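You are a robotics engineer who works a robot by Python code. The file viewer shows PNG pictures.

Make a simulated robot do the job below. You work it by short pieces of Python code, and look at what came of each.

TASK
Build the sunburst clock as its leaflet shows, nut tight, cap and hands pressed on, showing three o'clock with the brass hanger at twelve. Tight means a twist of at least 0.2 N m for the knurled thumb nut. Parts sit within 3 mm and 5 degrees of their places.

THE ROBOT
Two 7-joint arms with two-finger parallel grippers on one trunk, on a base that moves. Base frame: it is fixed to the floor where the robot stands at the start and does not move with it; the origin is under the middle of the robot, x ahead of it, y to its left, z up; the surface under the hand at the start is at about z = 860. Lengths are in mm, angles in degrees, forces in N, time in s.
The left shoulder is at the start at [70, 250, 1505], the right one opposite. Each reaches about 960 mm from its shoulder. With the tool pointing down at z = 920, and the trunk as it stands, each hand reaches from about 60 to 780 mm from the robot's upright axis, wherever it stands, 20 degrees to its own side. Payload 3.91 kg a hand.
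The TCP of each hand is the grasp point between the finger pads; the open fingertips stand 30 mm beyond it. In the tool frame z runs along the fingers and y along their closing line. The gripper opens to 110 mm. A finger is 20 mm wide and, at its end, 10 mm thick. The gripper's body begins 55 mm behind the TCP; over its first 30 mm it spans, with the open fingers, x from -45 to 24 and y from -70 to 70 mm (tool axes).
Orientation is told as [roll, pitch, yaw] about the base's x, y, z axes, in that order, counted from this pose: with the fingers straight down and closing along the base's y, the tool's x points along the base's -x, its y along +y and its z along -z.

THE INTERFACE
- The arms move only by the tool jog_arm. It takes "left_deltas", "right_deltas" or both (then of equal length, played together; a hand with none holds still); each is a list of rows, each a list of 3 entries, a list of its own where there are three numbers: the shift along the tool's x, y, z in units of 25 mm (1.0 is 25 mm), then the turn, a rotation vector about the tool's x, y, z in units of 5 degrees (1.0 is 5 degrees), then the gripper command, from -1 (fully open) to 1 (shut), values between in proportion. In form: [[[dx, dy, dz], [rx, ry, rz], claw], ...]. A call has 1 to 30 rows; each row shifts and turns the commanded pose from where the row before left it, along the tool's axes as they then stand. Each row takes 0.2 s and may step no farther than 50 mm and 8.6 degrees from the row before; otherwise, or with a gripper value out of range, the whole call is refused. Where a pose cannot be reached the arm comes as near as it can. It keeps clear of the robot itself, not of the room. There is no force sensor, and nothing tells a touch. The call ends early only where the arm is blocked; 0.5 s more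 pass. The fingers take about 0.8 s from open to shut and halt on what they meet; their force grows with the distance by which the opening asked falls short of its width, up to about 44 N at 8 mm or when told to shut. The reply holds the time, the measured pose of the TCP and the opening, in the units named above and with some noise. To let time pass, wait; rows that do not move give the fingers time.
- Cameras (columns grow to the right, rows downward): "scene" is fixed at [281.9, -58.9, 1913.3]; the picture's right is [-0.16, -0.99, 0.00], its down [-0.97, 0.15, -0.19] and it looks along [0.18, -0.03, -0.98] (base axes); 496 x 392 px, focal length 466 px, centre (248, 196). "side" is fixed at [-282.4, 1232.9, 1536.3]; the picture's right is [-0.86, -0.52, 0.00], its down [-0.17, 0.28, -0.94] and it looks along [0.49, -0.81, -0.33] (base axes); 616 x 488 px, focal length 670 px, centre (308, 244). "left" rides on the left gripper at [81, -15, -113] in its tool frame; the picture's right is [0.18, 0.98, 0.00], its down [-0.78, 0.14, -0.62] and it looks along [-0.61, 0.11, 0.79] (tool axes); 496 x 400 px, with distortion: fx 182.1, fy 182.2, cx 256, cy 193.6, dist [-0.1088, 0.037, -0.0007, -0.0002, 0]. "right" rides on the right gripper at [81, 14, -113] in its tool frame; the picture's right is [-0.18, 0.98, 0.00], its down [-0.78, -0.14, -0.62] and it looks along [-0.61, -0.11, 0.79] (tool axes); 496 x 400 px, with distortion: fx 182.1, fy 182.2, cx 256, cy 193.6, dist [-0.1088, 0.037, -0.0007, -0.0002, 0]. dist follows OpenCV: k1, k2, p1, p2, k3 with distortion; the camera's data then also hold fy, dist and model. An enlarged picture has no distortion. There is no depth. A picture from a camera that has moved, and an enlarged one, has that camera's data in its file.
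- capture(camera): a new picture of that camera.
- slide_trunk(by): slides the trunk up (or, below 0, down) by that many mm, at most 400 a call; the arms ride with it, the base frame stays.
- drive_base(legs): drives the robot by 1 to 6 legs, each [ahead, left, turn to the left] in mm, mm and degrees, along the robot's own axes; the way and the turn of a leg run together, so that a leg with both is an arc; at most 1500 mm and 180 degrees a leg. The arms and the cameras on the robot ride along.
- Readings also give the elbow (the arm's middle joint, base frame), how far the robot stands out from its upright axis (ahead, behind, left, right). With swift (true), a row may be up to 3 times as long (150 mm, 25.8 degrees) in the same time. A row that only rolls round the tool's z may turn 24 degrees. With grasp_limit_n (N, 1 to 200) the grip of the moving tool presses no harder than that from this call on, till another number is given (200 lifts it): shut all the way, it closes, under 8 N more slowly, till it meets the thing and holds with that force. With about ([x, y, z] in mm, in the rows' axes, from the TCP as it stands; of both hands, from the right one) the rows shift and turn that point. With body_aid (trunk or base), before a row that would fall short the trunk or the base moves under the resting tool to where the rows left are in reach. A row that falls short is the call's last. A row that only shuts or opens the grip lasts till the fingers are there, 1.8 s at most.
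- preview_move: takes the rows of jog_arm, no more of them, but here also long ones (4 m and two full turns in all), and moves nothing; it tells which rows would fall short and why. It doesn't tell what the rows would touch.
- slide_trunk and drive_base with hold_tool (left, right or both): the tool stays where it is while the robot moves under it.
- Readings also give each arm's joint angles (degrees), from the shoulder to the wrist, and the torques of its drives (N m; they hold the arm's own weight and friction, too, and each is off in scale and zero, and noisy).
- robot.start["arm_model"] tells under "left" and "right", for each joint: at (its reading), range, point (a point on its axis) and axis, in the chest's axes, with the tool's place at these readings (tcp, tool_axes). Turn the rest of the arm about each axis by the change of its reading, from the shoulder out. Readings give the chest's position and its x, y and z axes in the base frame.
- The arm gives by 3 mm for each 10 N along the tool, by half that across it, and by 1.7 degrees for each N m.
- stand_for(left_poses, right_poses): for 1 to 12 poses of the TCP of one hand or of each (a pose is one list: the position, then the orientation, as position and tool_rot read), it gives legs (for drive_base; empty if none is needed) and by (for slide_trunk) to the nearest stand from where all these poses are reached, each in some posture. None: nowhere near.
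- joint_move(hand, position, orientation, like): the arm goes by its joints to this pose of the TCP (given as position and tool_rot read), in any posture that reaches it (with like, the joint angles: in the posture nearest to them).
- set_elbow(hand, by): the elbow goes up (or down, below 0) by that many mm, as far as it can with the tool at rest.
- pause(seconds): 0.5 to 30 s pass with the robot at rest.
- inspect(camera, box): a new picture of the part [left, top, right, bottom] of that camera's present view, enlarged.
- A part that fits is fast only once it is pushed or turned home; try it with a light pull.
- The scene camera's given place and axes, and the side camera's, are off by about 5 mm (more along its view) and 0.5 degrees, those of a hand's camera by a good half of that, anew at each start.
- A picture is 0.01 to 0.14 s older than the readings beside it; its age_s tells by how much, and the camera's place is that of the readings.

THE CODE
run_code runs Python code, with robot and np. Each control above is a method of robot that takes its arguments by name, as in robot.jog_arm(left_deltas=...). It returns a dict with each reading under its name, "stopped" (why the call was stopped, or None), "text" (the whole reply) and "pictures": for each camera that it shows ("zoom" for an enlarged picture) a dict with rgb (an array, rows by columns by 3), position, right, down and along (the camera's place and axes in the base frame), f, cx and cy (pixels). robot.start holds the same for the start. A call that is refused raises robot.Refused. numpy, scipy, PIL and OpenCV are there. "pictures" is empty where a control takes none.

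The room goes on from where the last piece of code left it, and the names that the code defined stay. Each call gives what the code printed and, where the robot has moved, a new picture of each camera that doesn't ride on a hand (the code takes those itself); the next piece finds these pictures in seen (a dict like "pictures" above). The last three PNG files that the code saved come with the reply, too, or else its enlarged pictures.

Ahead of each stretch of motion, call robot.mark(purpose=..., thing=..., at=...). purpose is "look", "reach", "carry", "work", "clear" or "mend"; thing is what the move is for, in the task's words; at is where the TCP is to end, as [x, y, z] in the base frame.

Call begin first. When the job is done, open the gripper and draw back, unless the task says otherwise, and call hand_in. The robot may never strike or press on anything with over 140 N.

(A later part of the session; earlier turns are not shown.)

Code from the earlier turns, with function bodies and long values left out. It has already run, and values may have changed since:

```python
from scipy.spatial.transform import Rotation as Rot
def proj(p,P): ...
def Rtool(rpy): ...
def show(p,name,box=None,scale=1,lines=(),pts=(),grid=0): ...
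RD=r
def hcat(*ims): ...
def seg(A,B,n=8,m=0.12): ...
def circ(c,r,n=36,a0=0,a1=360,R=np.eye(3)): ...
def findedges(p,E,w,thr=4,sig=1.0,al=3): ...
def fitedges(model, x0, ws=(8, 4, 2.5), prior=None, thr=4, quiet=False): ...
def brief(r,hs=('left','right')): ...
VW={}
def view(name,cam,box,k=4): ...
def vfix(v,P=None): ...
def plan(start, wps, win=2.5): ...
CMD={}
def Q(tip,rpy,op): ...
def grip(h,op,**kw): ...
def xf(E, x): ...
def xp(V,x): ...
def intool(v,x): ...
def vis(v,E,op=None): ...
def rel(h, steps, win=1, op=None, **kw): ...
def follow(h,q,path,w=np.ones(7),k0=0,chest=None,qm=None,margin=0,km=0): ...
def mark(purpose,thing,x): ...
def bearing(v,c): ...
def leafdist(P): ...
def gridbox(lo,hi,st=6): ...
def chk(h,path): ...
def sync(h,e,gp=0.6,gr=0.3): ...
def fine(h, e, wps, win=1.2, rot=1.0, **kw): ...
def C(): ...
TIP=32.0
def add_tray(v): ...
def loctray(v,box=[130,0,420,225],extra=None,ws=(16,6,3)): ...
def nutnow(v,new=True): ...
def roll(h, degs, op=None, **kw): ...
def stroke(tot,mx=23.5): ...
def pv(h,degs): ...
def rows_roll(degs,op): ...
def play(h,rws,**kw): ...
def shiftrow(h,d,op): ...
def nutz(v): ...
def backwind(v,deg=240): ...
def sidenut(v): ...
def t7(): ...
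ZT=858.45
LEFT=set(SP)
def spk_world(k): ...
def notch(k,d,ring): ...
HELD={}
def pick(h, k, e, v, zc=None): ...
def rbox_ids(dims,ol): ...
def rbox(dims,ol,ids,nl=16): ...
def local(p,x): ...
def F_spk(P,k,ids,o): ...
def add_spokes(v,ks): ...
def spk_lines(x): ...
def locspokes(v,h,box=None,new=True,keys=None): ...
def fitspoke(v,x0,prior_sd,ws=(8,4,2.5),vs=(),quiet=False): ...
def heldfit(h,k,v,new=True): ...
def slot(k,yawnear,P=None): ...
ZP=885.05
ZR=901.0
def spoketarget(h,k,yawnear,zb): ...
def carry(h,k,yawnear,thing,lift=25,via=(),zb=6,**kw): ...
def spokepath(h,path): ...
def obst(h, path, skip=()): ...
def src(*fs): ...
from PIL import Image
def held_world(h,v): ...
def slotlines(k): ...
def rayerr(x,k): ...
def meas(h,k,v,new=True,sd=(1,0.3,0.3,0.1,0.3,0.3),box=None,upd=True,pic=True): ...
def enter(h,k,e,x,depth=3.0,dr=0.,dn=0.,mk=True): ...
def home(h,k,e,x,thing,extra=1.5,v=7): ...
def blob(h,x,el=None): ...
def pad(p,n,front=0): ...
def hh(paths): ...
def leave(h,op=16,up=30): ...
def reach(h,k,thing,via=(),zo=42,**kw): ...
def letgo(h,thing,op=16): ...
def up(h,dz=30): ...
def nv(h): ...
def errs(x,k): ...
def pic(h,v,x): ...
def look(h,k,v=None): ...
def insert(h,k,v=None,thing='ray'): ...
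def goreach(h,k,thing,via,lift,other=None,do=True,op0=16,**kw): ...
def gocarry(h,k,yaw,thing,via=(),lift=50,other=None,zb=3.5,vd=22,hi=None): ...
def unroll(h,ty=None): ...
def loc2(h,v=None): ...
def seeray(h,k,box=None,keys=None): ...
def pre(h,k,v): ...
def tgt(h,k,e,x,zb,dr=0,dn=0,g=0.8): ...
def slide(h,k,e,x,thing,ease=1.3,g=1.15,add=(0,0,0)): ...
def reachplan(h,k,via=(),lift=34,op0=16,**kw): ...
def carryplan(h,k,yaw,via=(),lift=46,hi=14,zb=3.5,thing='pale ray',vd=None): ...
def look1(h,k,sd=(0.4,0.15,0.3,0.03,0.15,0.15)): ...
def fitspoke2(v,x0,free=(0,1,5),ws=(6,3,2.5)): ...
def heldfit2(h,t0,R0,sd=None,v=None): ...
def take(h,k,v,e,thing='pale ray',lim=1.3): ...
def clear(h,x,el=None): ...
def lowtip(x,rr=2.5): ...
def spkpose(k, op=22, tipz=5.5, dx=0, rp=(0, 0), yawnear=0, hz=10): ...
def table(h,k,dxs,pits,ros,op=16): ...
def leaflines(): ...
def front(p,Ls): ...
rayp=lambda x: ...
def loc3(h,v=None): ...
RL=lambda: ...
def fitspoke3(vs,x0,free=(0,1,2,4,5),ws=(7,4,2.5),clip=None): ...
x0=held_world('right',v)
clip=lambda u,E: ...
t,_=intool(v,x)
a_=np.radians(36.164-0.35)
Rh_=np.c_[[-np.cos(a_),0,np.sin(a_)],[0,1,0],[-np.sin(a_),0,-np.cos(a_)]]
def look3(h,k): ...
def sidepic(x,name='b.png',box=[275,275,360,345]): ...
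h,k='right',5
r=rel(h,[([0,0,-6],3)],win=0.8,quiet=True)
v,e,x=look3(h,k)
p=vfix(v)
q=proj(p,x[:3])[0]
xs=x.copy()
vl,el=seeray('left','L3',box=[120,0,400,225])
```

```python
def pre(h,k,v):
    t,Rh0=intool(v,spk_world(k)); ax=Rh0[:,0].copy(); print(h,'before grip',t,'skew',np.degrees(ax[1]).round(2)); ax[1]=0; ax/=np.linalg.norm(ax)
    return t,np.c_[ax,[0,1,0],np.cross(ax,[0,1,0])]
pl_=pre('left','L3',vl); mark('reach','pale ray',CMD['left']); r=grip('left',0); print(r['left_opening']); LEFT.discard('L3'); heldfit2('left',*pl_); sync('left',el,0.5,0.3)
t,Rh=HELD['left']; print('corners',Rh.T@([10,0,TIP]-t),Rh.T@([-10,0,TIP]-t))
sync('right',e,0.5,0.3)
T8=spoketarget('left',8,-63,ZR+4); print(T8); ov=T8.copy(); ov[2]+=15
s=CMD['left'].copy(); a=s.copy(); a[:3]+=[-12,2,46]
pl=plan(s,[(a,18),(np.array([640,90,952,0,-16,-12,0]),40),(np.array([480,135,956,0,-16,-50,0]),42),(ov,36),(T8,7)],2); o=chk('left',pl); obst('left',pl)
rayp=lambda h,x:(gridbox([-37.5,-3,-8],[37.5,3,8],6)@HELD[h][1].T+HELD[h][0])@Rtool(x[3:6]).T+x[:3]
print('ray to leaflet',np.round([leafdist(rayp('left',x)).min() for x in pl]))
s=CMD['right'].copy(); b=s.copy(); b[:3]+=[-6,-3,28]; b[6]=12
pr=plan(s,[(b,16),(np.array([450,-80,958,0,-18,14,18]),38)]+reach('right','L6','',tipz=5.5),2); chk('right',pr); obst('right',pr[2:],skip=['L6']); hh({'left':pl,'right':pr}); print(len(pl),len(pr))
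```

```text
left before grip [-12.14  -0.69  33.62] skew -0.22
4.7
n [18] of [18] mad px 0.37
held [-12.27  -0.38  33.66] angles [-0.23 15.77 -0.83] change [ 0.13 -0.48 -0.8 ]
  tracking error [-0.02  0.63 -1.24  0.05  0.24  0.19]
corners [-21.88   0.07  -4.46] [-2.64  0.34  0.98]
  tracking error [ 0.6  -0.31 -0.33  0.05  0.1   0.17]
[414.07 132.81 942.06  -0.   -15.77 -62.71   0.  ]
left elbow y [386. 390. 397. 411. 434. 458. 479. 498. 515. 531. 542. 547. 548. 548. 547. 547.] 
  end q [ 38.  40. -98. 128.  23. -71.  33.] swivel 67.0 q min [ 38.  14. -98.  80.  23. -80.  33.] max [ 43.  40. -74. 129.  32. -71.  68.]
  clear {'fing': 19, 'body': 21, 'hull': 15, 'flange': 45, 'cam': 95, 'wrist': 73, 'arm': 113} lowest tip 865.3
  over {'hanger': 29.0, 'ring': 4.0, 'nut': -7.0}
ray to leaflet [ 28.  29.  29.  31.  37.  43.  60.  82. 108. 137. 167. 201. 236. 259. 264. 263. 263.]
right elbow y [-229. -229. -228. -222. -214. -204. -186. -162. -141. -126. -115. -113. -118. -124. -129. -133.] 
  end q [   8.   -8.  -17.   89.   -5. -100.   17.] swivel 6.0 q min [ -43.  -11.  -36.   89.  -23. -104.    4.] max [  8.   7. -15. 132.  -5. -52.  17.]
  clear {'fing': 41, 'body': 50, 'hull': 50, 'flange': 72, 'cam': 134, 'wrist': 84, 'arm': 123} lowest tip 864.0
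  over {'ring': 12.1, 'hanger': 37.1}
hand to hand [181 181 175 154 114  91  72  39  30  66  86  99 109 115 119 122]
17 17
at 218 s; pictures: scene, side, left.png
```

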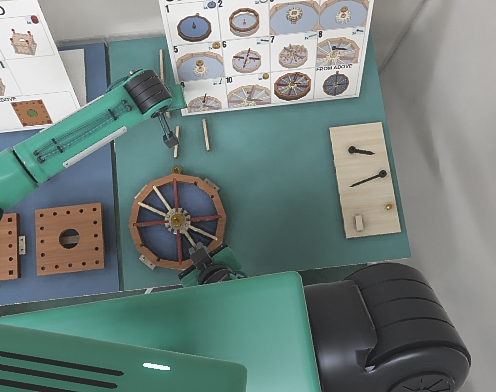

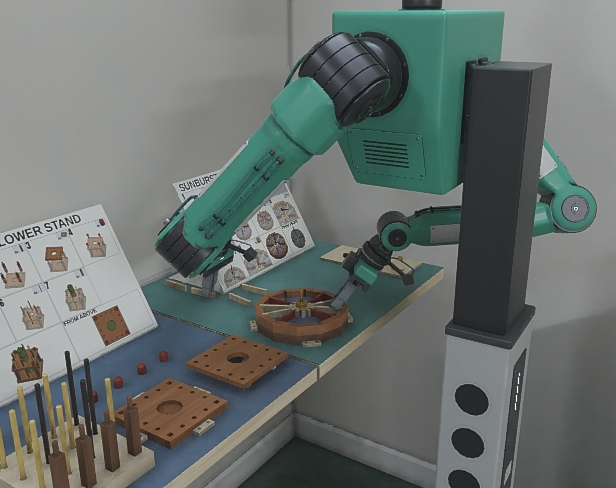

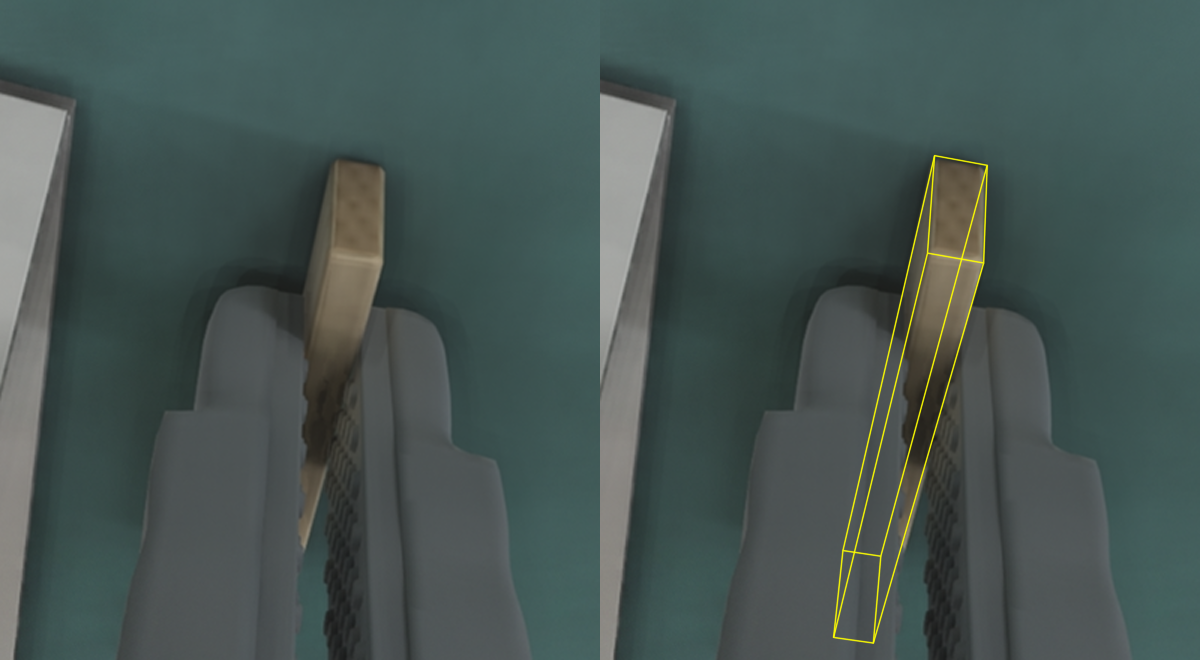

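```python
t,Rh=pl_; HELD['left']=(np.array([-12.25,0.07,33.65]),Rh)
for via in([[450,-80,958,0,-18,14]],[[400,-60,958,0,-5,26]],[[480,-80,965,0,-36,26]],[[520,-90,965,0,-30,0]],[[450,-80,965,0,-30,0]],[[450,-80,965,-10,-18,14]],[[450,-80,965,10,-18,14]],[[450,-120,965,0,0,0]],[[500,-80,965,0,-15,30]]):
    p=plan(s,[(b,16)]+[(np.r_[w,18],40) for w in via]+reach('right','L6','',tipz=5.5),2); o=follow('right',RD['right_joint angles'],p,margin=19,km=0.1); print(via,len(p),'max y',o[:,8].max().round(0),'end',o[-1,:11].round(0))
print(np.round(follow('left',RD['left_joint angles'],pl,margin=19,km=0.1)[::3,7:10]))
view('bs','side',[0,300,330,488],3); show(vfix('bs'),'a.png',None,1)
```

```text
[[450, -80, 958, 0, -18, 14]] 17 max y -113.0 end [   8.   -8.  -17.   89.   -5. -100.   17.  288. -133. 1045.    6.]
[[400, -60, 958, 0, -5, 26]] 19 max y -106.0 end [   8.   -8.  -17.   89.   -5. -100.   17.  287. -131. 1045.    7.]
[[480, -80, 965, 0, -36, 26]] 18 max y -131.0 end [   9.   -6.  -19.   89.   -3. -100.   19.  291. -142. 1044.    4.]
[[520, -90, 965, 0, -30, 0]] 17 max y -110.0 end [   8.   -8.  -17.   89.   -5. -100.   17.  287. -131. 1045.    7.]
[[450, -80, 965, 0, -30, 0]] 17 max y -109.0 end [   8.   -8.  -17.   89.   -5. -100.   17.  287. -131. 1045.    7.]
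[[450, -80, 965, -10, -18, 14]] 17 max y -97.0 end [   8.   -9.  -16.   89.   -6.  -99.   16.  285. -125. 1046.    8.]
[[450, -80, 965, 10, -18, 14]] 17 max y -133.0 end [   9.   -6.  -19.   89.   -3. -100.   19.  292. -144. 1044.    4.]
[[450, -120, 965, 0, 0, 0]] 20 max y -109.0 end [   8.   -8.  -17.   89.   -5. -100.   17.  288. -132. 1045.    6.]
[[500, -80, 965, 0, -15, 30]] 17 max y -122.0 end [   8.   -7.  -18.   89.   -4. -100.   18.  289. -138. 1045.    5.]
[[ 478.  386. 1144.]
 [ 478.  411. 1153.]
 [ 452.  479. 1163.]
 [ 426.  531. 1180.]
 [ 409.  548. 1182.]
 [ 405.  547. 1178.]]
at 218 s; pictures: a.png
```

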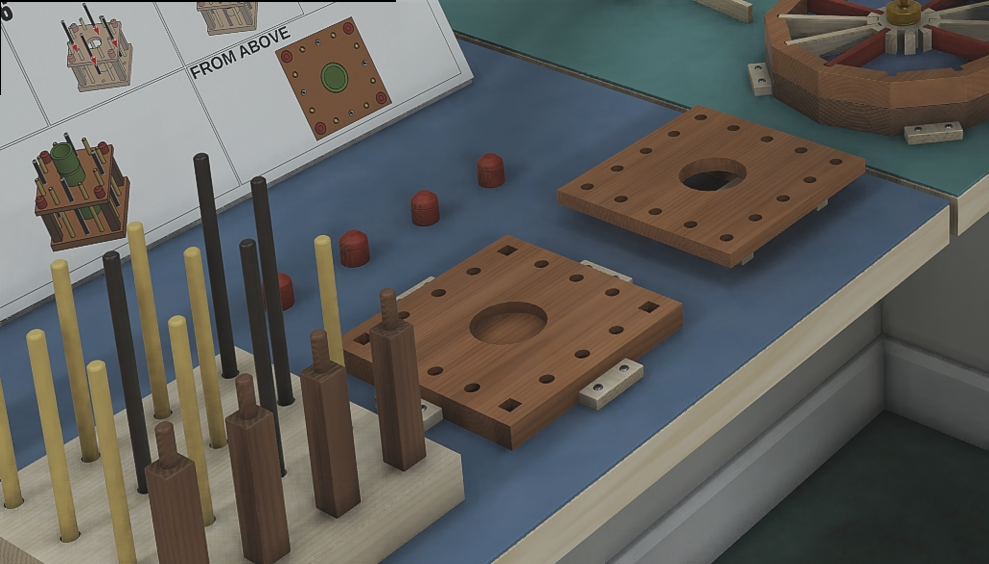

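```python
view('Tscene','scene',[322,115,408,245],6); view('Tside','side',[315,238,425,282],6)
show(vfix('Tscene'),'a.png',None,1.6); show(vfix('Tside'),'b.png',None,2.4)
ims=[]
for u in VW:
    if 'right' in u:
        p=vfix(u); 
        for nm,X in(('hour',[555,-349,871]),('min',[489,-407,871]),('cap',[418,-401,871])):
            q=proj(p,X)[0]; d=(np.array(X)-p['position'])@p['along']
            if 20<d<400 and 0<q[0]<p['rgb'].shape[1] and 0<q[1]<p['rgb'].shape[0]: print(u,nm,q.round(0),round(d),end='; ')
```

```text
0right hour [358. 641.] 371; 0right min [215. 528.] 337; 0right cap [186. 343.] 294; 1right hour [403. 332.] 235; 1right min [128.  90.] 201; 2right hour [187. 917.] 251; 3right hour [184. 918.] 251; 5right hour [194. 903.] 258; 9right hour [1327.  759.] 189; 9right min [978. 855.] 208; 9right cap [762. 765.] 189; 18right min [859. 913.] 187; 18right cap [622. 819.] 169; 19right min [859. 913.] 187; 19right cap [621. 819.] 169; 20right min [859. 912.] 189; 20right cap [624. 819.] 171; 21right min [848. 901.] 191; 21right cap [615. 808.] 173; 22right cap [519. 348.] 167; 23right cap [517. 305.] 178; 30right hour [557. 420.] 138; 30right min [104. 445.] 141; 31right hour [542. 463.] 125; 31right min [ 43. 489.] 128; 32right hour [553. 436.] 123; 32right min [ 43. 463.] 125; 74right hour [ 95. 608.] 136;
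at 218 s; pictures: a.png, b.png
```

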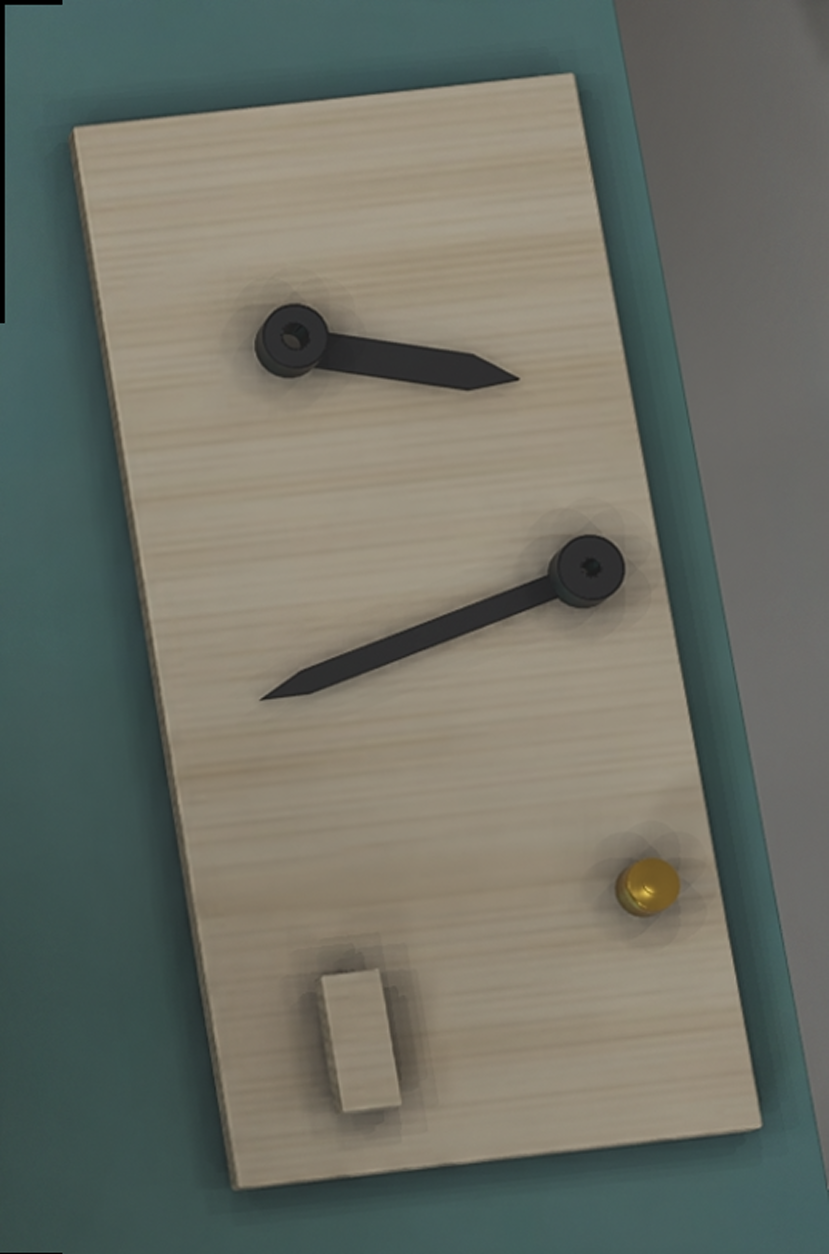

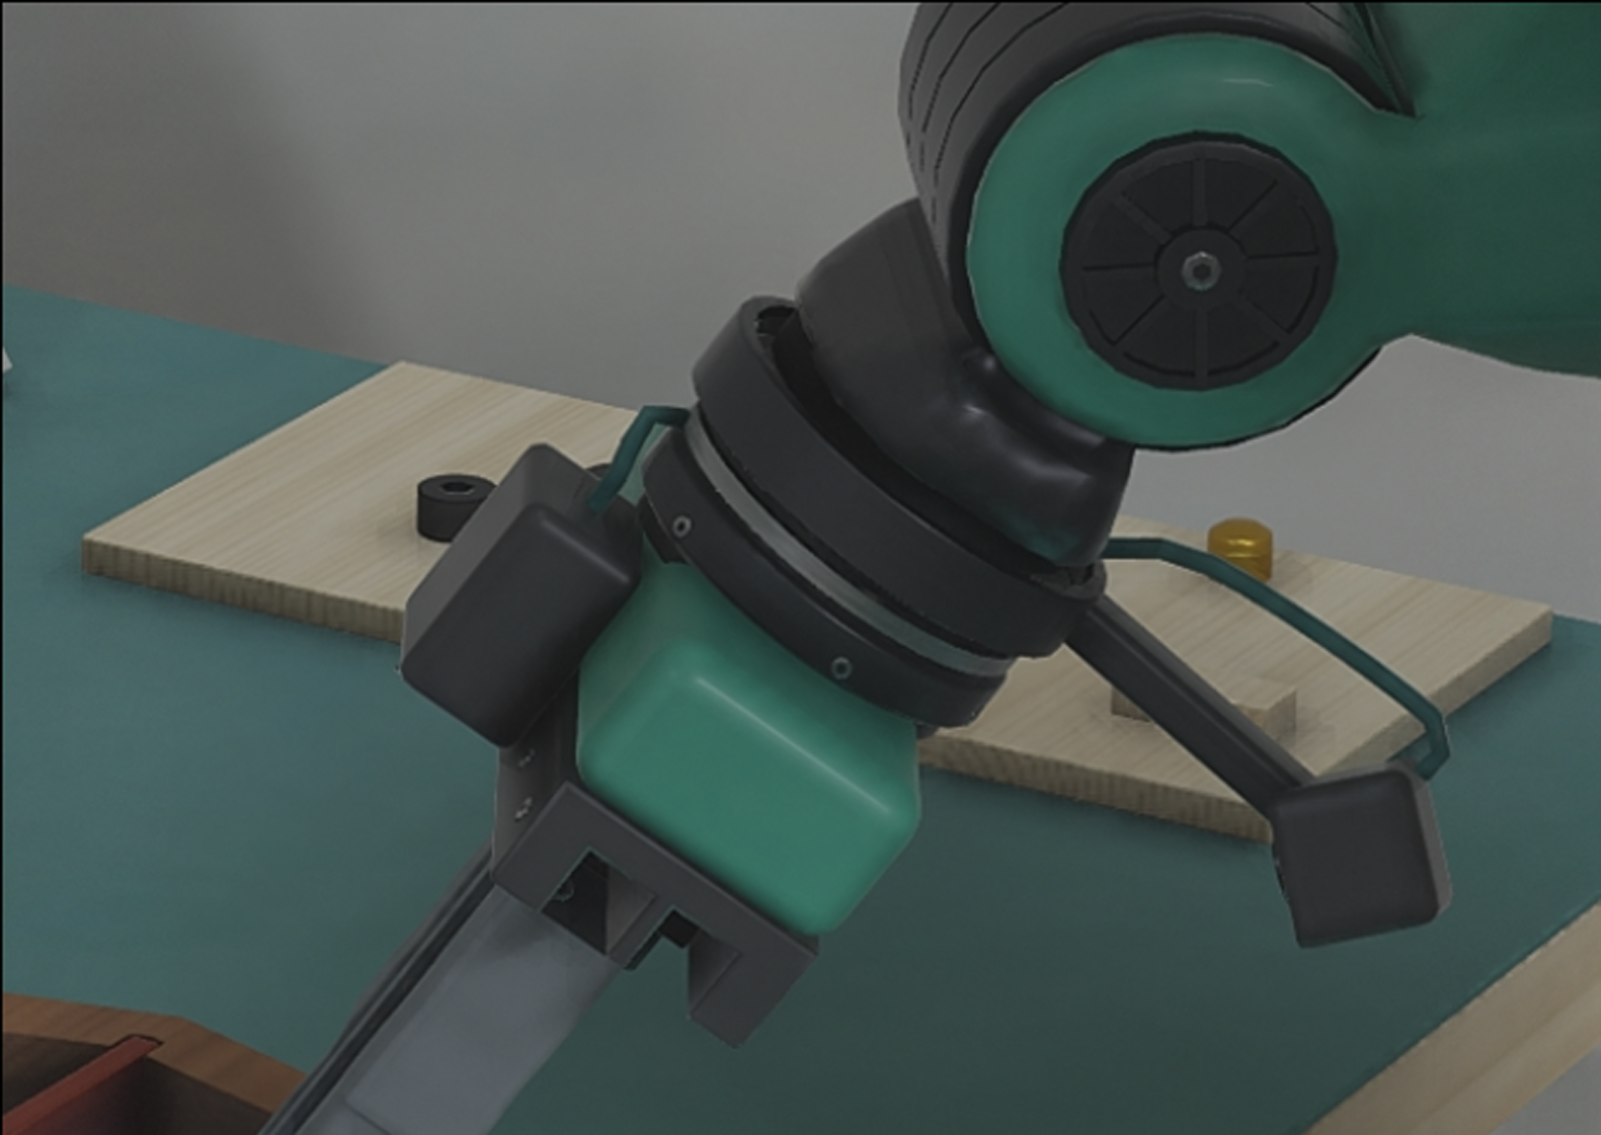

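```python
def crop(u,X,s,k,lines=(),gam=0.6):
    p=dict(vfix(u)); p['rgb']=(255*(p['rgb']/255.)**gam).astype(np.uint8); q=proj(p,X)[0]; return show(p,None,[q[0]-s,q[1]-s,q[0]+s,q[1]+s],k,lines)
Image.fromarray(hcat(crop('30right',[548,-368,868],220,1.6),crop('32right',[548,-368,868],220,1.6))).save('a.png')
Image.fromarray(hcat(crop('22right',[418,-401,871],70,4),crop('9right',[418,-401,871],70,4),crop('30right',[489,-407,871],100,3))).save('b.png')
Image.fromarray(hcat(crop('29side',[510,-380,871],170,3),crop('1right',[555,-349,871],110,3))).save('c.png')
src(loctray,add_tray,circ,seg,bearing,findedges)
```

```text
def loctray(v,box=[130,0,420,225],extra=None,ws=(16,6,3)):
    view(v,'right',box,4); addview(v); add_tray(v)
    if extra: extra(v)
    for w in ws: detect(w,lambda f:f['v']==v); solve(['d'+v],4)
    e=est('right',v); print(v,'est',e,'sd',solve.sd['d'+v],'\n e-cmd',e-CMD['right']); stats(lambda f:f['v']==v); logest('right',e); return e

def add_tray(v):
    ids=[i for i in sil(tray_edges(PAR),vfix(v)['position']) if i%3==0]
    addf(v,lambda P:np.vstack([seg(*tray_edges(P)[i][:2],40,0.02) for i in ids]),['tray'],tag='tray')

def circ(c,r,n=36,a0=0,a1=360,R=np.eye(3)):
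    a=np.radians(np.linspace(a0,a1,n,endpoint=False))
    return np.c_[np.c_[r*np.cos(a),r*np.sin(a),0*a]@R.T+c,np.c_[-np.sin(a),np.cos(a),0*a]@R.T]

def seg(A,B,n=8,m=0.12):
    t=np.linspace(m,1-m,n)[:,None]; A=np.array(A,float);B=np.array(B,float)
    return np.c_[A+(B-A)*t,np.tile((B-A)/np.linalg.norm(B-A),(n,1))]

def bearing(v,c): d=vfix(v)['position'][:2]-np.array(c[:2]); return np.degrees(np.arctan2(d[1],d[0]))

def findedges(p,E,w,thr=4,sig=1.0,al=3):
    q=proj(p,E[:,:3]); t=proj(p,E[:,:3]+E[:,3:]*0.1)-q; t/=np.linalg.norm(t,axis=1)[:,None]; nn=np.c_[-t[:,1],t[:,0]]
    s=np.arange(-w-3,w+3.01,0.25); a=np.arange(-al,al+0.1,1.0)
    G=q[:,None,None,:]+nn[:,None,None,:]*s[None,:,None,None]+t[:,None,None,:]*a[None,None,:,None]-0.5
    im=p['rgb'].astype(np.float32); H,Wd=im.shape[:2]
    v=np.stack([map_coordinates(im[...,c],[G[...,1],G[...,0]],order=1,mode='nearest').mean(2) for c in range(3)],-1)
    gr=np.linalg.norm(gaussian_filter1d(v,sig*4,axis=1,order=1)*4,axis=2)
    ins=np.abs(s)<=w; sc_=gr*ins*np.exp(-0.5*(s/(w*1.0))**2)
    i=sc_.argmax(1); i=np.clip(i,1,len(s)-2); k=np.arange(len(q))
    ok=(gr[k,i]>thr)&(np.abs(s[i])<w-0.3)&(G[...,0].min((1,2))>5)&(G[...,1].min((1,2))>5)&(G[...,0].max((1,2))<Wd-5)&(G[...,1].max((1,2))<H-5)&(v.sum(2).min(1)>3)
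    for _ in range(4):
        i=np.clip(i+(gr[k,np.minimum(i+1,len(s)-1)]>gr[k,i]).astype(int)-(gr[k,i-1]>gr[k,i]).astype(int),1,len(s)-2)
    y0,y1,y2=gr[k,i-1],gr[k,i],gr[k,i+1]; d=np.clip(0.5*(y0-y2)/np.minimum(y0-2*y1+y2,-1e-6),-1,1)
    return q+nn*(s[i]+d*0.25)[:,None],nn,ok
at 218 s; pictures: a.png, b.png, c.png
```

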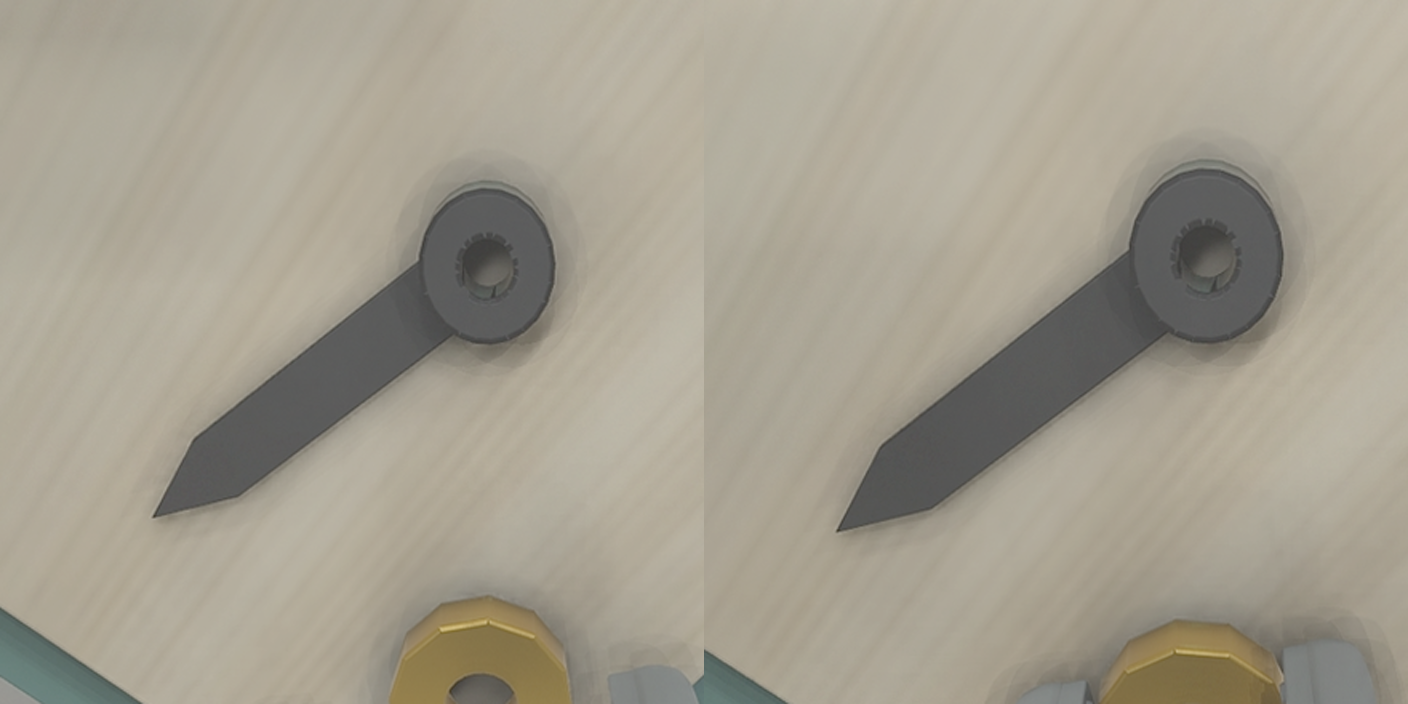

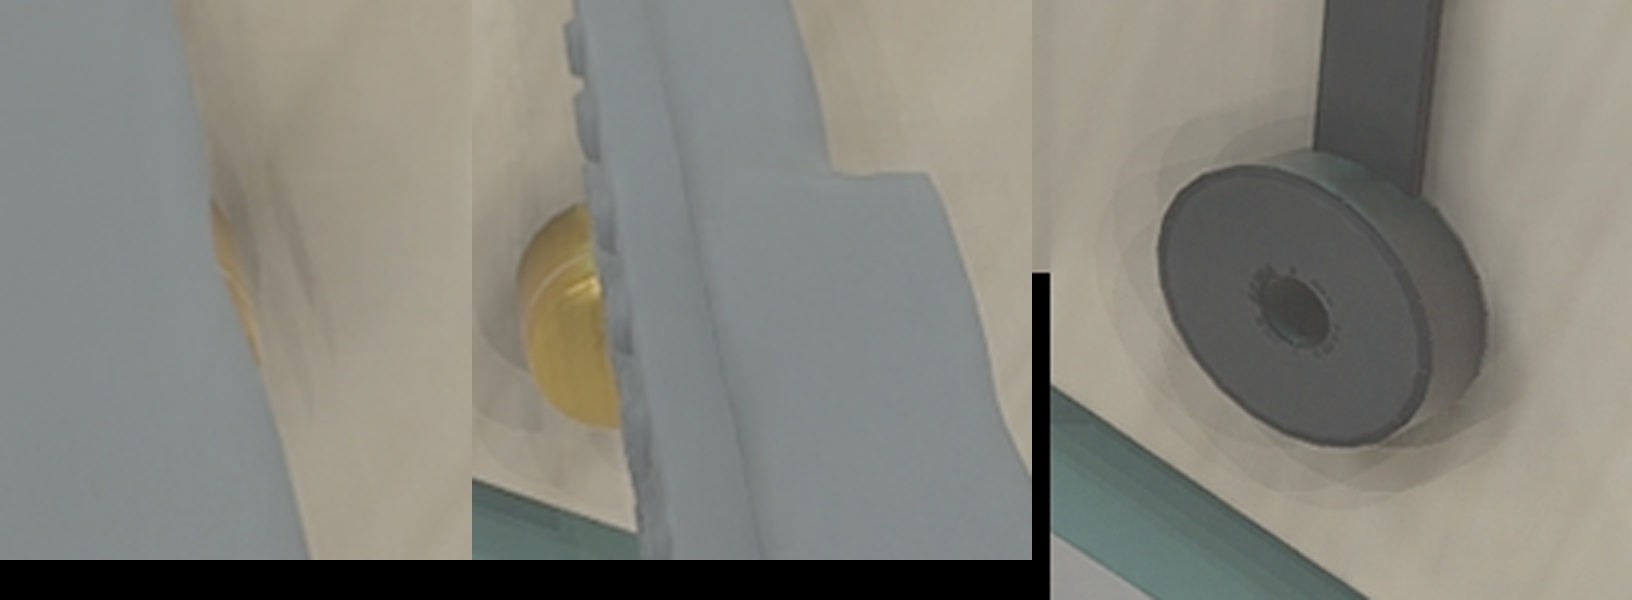

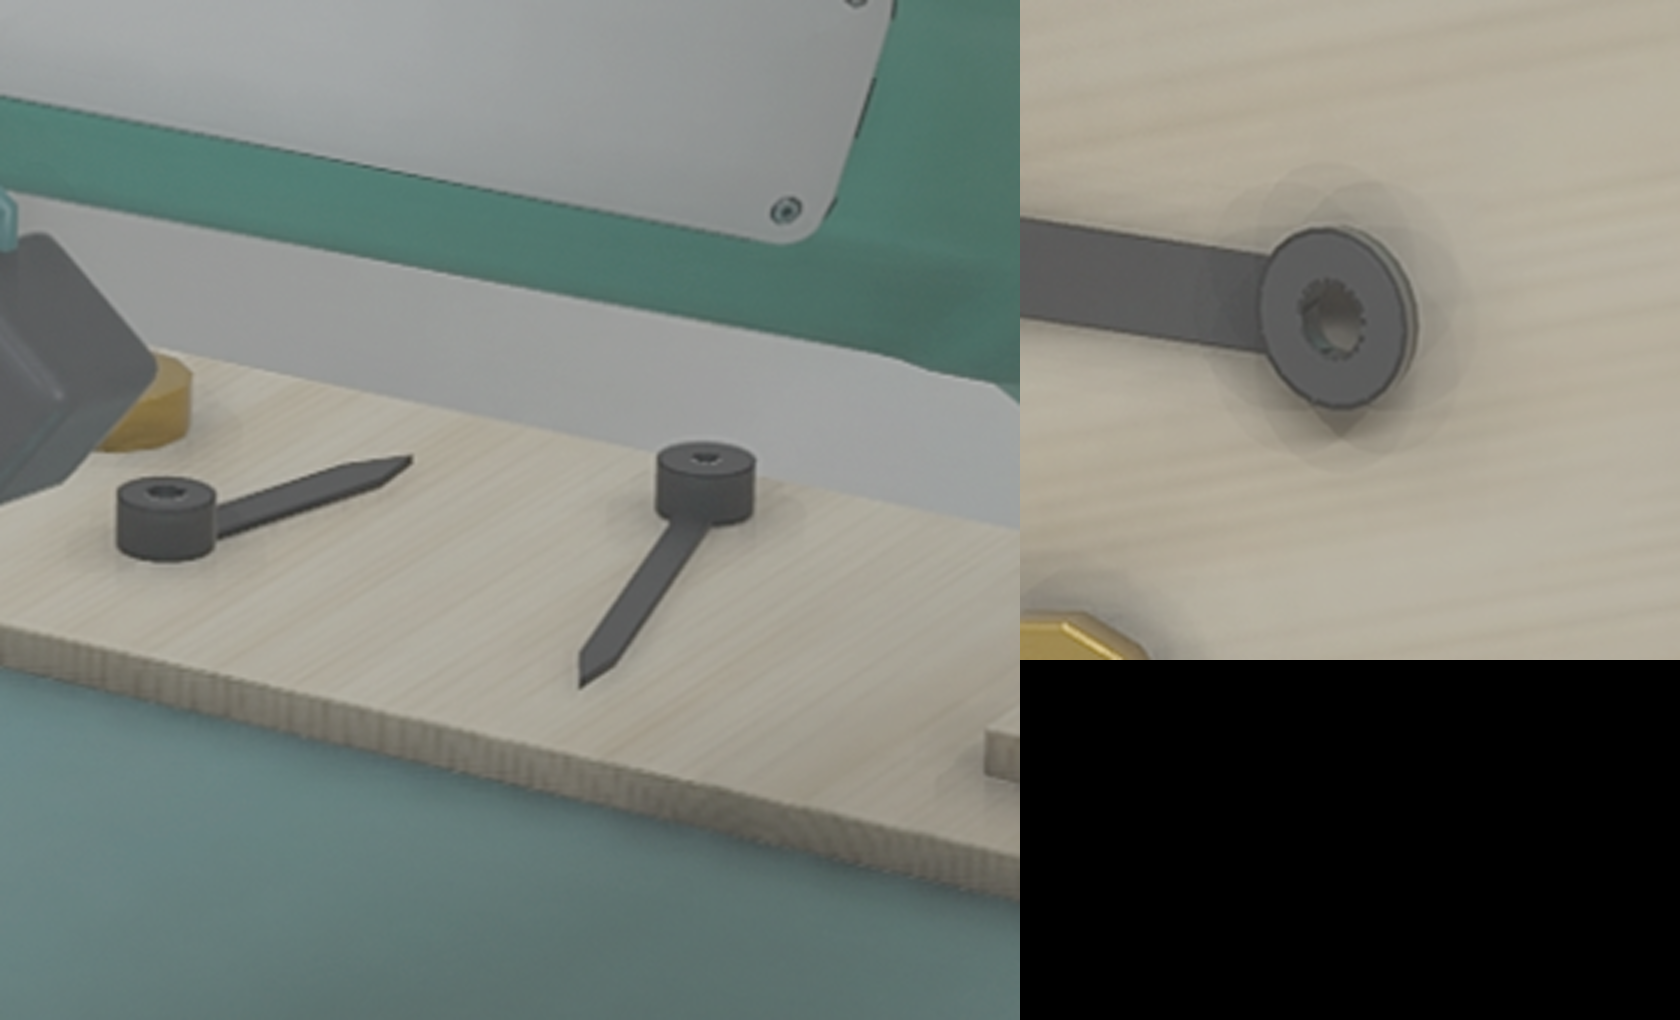

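```python
DIM={'hour':np.array([8,10,4.5,55,43,1.5]),'min':np.array([8,10,3,84,72,1.5]),'cap':np.array([6.5,8.5,0,0,0,0.])}
OBJ={'hour':np.array([555,-349,866.03,0,0,-110.]),'min':np.array([489,-407,866.03,0,0,102.5]),'cap':np.array([418,-401,866.03,0,0,0.])}
def part_E(dm,ol,nm,dm0=None):
    # local outline samples seen from the local point ol; the choice of samples depends on dm0 only
    dm0=dm if dm0 is None else dm0
    def build(dm):
        r,H,w,L,L1,tb=dm; b=np.degrees(np.arctan2(ol[1],ol[0])); E=[];tag=[]
        rho=np.hypot(*ol[:2]); half=np.degrees(np.arccos(min(0.99,dm0[0]/rho)))
        if nm!='cap': E.append(circ([0,0,H],r,22,b+half+3,b+360-half)); tag+=['t']*22
        E.append(circ([0,0,0],r,16,b-half+5,b+half)); tag+=['b']*16
        for s in(-1,1):
            a=np.radians(b+s*half); P_=np.array([r*np.cos(a),r*np.sin(a),0]); E.append(seg(P_+[0,0,1],P_+[0,0,H-0.5],4)); tag+=['s']*4
        if nm!='cap':
            for s in(-1,1):
                for (A,B,A0,B0,n) in(([r+3,s*w],[L1,s*w],[dm0[0]+3,s*dm0[2]],[dm0[4],s*dm0[2]],14),([L1,s*w],[L,0],[dm0[4],s*dm0[2]],[dm0[3],0],5)):
                    d=np.array(B0,float)-A0; nn=s*np.array([-d[1],d[0]]); z=0 if nn@(ol[:2]-A0)>0 else tb
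                    E.append(seg([*A,z],[*B,z],n,0.1)); tag+=['l']*n
        return np.vstack(E),np.array(tag)
    E,tag=build(dm); E0,_=build(dm0); r,H,w=dm0[:3]; m=np.ones(len(E),bool)
    if nm!='cap':
        # drop hub samples that lie against the blade, and blade samples behind the hub
        Pz=E0[:,:3]+(E0[:,:3]-ol)*((0.8-E0[:,2])/(E0[:,2]-ol[2]))[:,None]
        m&=~((tag!='l')&(Pz[:,0]>0)&(np.abs(Pz[:,1])<w+1.5))
        for z in np.linspace(2,H,5):
            Pz=E0[:,:3]+(ol-E0[:,:3])*((z-E0[:,2])/(ol[2]-E0[:,2]))[:,None]; m&=~((tag=='l')&(np.hypot(Pz[:,0],Pz[:,1])<r+1.2))
    return E[m]
def part_lines(nm,x):
    r,H,w,L,L1,tb=DIM[nm]; a=np.radians(np.linspace(0,360,49)); R=Rot.from_euler('xyz',x[3:6],degrees=True).as_matrix()
    Ls=[np.c_[r*np.cos(a),r*np.sin(a),0*a+z] for z in(0,H)]
    if nm!='cap': Ls.append(np.array([[r-1,w,tb],[L1,w,tb],[L,0,tb],[L1,-w,tb],[r-1,-w,tb]]))
    return [q@R.T+x[:3] for q in Ls]
def fitpart(nm,vs,x0,free=(0,1,5),dfree=(),ws=(8,4,2.5),quiet=False,sel=None):
    d0=DIM[nm].copy(); S=[]
    for u in vs:
        p=vfix(u); ol=local(p,x0); E=part_E(d0,ol,nm); m=vis(u,xf(E,x0))
        if sel: m=m&sel(u,E)
        S.append((p,ol,m))
    def un(f):
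        x=x0.copy(); x[list(free)]+=f[:len(free)]; d=d0.copy(); d[list(dfree)]+=f[len(free):]; return x,d
    def model(f):
        x,d=un(f); return [(p,xf(part_E(d,ol,nm,d0)[m],x)) for p,ol,m in S]
    f=fitedges(model,np.zeros(len(free)+len(dfree)),ws,thr=3,prior=lambda f:f*0.02,quiet=quiet); return un(f)
for nm,vs in(('hour',['Tscene','29side','30right','32right']),('min',['Tscene','29side','30right']),('cap',['Tscene','Tside'])):
    fr=(0,1,5) if nm!='cap' else (0,1)
    OBJ[nm],_=fitpart(nm,vs,OBJ[nm],fr,ws=(10,6,4)); 
    for it in range(2): OBJ[nm],DIM[nm]=fitpart(nm,vs,OBJ[nm],fr,(0,1,2,3,4,5) if nm!='cap' else (0,),ws=(6,4,2.5))
    print(nm,OBJ[nm],DIM[nm])
L=sum([part_lines(nm,OBJ[nm]) for nm in OBJ],[])
Image.fromarray(hcat(crop('30right',[548,-368,868],220,1.8,L),crop('30right',[489,-407,871],130,3,L))).save('a.png')
Image.fromarray(hcat(crop('29side',[510,-380,871],150,3,L),crop('Tside',[418,-401,871],40,6,L),crop('Tscene',[418,-401,871],40,6,L))).save('b.png')
```

```text
n [73, 79, 71, 73] of [73, 79, 74, 75] mad px 0.59
n [72, 79, 71, 73] of [72, 79, 74, 75] mad px 0.17
n [72, 79, 71, 73] of [72, 79, 74, 75] mad px 0.17
hour [ 555.06 -349.31  866.03    0.      0.   -107.49] [ 7.94  8.9   4.44 55.76 43.98  1.97]
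n [77, 78, 63] of [77, 78, 78] mad px 0.55
n [77, 78, 65] of [77, 78, 78] mad px 0.26
n [78, 78, 65] of [78, 78, 78] mad px 0.26
min [ 488.74 -407.26  866.03    0.      0.    102.42] [ 7.87  9.09  2.8  83.84 72.    2.45]
n [15, 14] of [24, 24] mad px 1.22
n [20, 14] of [24, 24] mad px 0.68
n [19, 15] of [24, 24] mad px 0.47
cap [ 419.24 -402.89  866.03    0.      0.      0.  ] [7.33 8.5  0.   0.   0.   0.  ]
at 218 s; pictures: a.png, b.png
```

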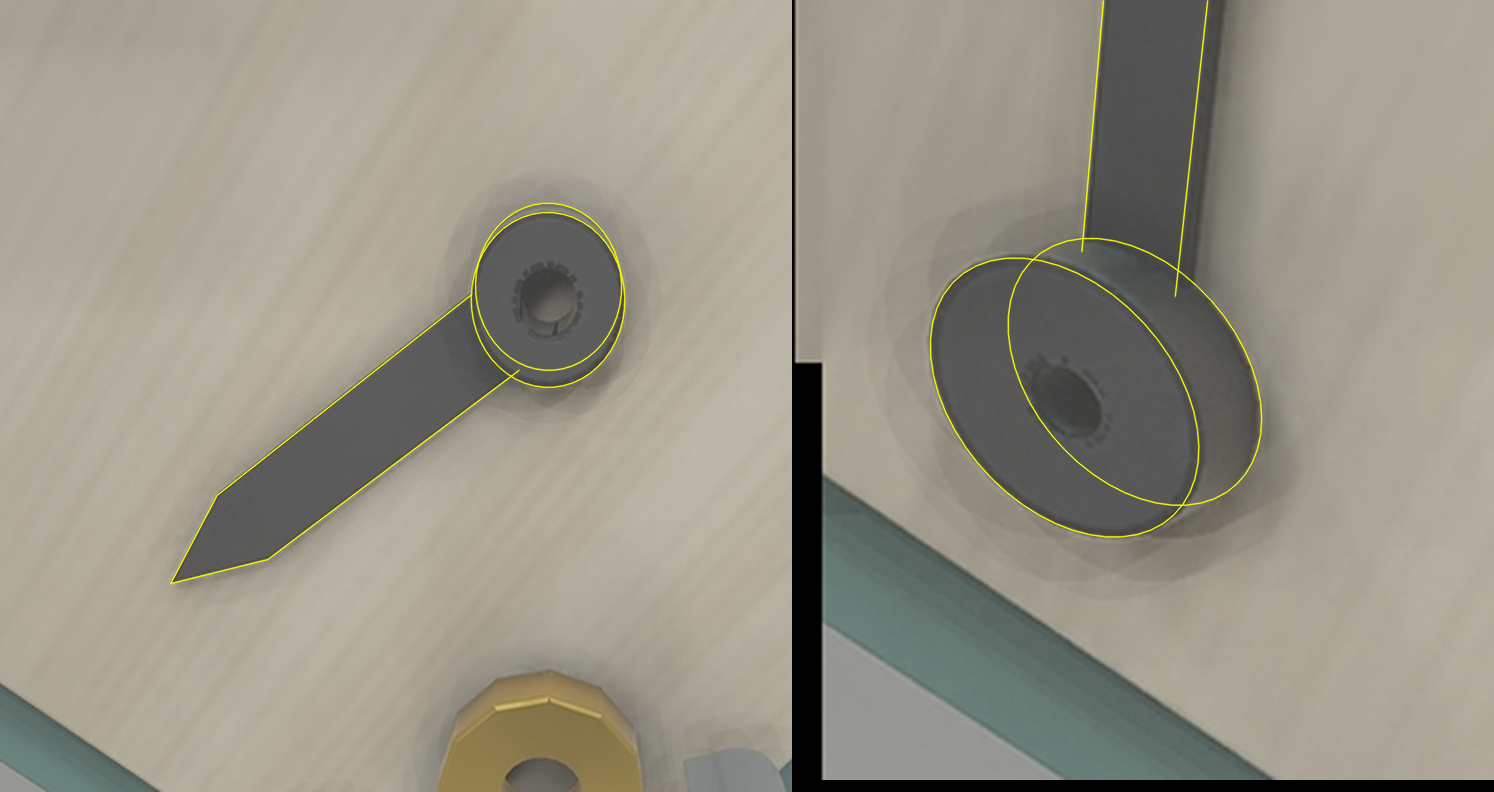

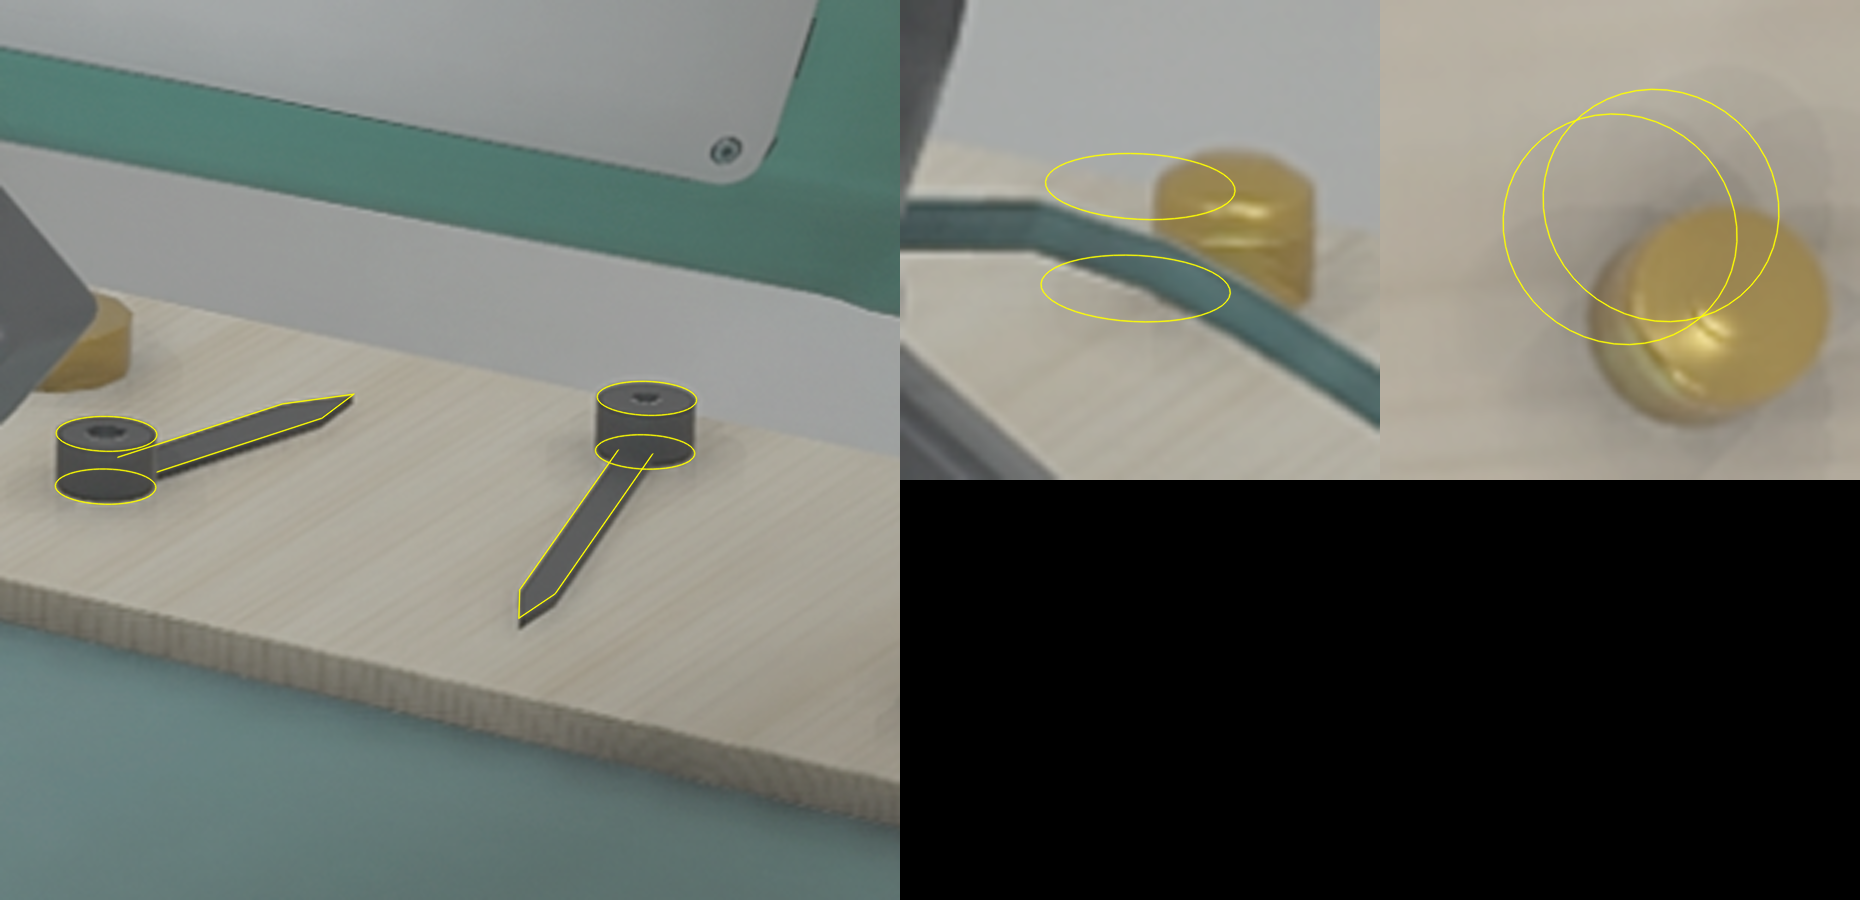

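```python
DIM['hour']=np.array([7.95,9,4.47,55.8,44,2]); DIM['min']=np.array([7.95,9,2.97,83.8,72,2]); ZY=866.03
s=CMD['right'].copy(); b=s.copy(); b[:3]+=[-6,-3,28]; b[6]=12
for yw in(-10,-25,-40,-55):
    G=Q([*OBJ['hour'][:2],ZY+6.5],[0,0,yw],32); ov=G.copy(); ov[2]+=40; m=G.copy(); m[2]+=14
    p=plan(s,[(b,16),(ov,42),(m,18),(G,9)],2); o=follow('right',RD['right_joint angles'],p,margin=19,km=0.1)
    T=Q([*C()[:2],945],[0,0,yw+14],0); u_=G.copy(); u_[2]+=60; p2=plan(G,[(u_,20),(T,42)],2); o2=follow('right',o[-1,:7],p2,margin=19,km=0.1)
    print(yw,len(p),'min y',o[:,8].min().round(0),'tray',o[-1,:11].round(0),'clock',o2[-1,:11].round(0))
    for y2 in(20,40,60):
        G2=Q([*OBJ['min'][:2],ZY+6.5],[0,0,y2],32); u2=G2.copy(); u2[2]+=50; p3=plan(T,[(u2,42),(G2,15)],2); o3=follow('right',o2[-1,:7],p3,margin=19,km=0.1)
        T2=Q([*C()[:2],945],[0,0,y2-106],0); p4=plan(G2,[(u2,20),(T2,42)],2); o4=follow('right',o3[-1,:7],p4,margin=19,km=0.1)
        print('    ',y2,'min y',min(o3[:,8].min(),o4[:,8].min()).round(0),'tray',o3[-1,:11].round(0),'clock',o4[-1,:11].round(0))
Image.fromarray(np.zeros((8,8,3),np.uint8)).save('n.png')
```

```text
-10 18 min y -332.0 tray [  -7.   20.    7.  105.   21.  -99.    9.  183. -332. 1059.  -28.] clock [  -3.    0.  -46.  117.   -2. -114.   41.  203. -181. 1033.    3.]
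     20 min y -508.0 tray [ -21.   49.   -4.  108.   44.  -79.   -3.  137. -496. 1182.  -72.] clock [ -14.  -12.  -36.  117.  -20. -111.  112.  132.  -96. 1053.   23.]
     40 min y -536.0 tray [ -20.   56.  -11.  108.   47.  -74.  -18.  154. -523. 1213.  -81.] clock [ -11.   -8.  -39.  117.  -14. -113.   98.  153. -125. 1043.   16.]
     60 min y -558.0 tray [ -17.   62.  -18.  108.   50.  -69.  -33.  174. -543. 1242.  -88.] clock [  -7.   -3.  -43.  117.   -8. -114.   85.  179. -156. 1036.    9.]
-25 18 min y -288.0 tray [  -6.   13.   12.  105.   14. -101.   17.  189. -288. 1045.  -19.] clock [ -11.   -8.  -39.  117.  -14. -113.   44.  155. -128. 1043.   16.]
     20 min y -448.0 tray [ -21.   38.    5.  108.   37.  -87.  -13.  118. -439. 1131.  -57.] clock [ -18.  -18.  -32.  117.  -26. -108.  105.  111.  -61. 1069.   31.]
     40 min y -481.0 tray [ -21.   44.    0.  108.   41.  -83.  -28.  126. -471. 1158.  -65.] clock [ -16.  -15.  -34.  117.  -23. -110.   88.  120.  -77. 1061.   27.]
     60 min y -512.0 tray [ -21.   50.   -5.  108.   44.  -78.  -42.  139. -500. 1186.  -73.] clock [ -14.  -12.  -36.  117.  -19. -111.   73.  135. -100. 1052.   22.]
-40 18 min y -237.0 tray [  -4.    5.   19.  105.    7. -102.   23.  203. -237. 1036.   -9.] clock [ -16.  -14.  -34.  117.  -22. -110.   50.  124.  -83. 1059.   26.]
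     20 min y -431.0 tray [ -20.   34.    7.  108.   35.  -89.  -16.  116. -422. 1119.  -53.] clock [ -19.  -19.  -32.  117.  -27. -108.  104.  108.  -55. 1072.   32.]
     40 min y -463.0 tray [ -21.   40.    3.  108.   39.  -85.  -31.  121. -453. 1142.  -61.] clock [ -17.  -17.  -33.  117.  -25. -109.   86.  115.  -67. 1066.   30.]
     60 min y -493.0 tray [ -21.   46.   -2.  108.   42.  -81.  -46.  130. -482. 1169.  -68.] clock [ -16.  -14.  -35.  117.  -21. -110.   70.  125.  -85. 1058.   26.]
-55 20 min y -229.0 tray [  -1.   -2.   25.  105.   -1. -103.   29.  223. -188. 1033.    2.] clock [ -17.  -17.  -33.  117.  -24. -109.   62.  115.  -68. 1065.   29.]
     20 min y -444.0 tray [ -21.   37.    6.  108.   37.  -87.  -13.  118. -435. 1129.  -56.] clock [ -18.  -18.  -32.  117.  -26. -108.  105.  111.  -59. 1070.   31.]
     40 min y -476.0 tray [ -21.   43.    1.  108.   40.  -83.  -28.  124. -465. 1153.  -64.] clock [ -17.  -16.  -33.  117.  -23. -109.   88.  119.  -74. 1063.   28.]
     60 min y -506.0 tray [ -21.   49.   -4.  108.   44.  -79.  -43.  136. -494. 1181.  -72.] clock [ -14.  -13.  -36.  117.  -20. -111.   72.  132.  -95. 1054.   23.]
at 218 s; pictures: n.png
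```

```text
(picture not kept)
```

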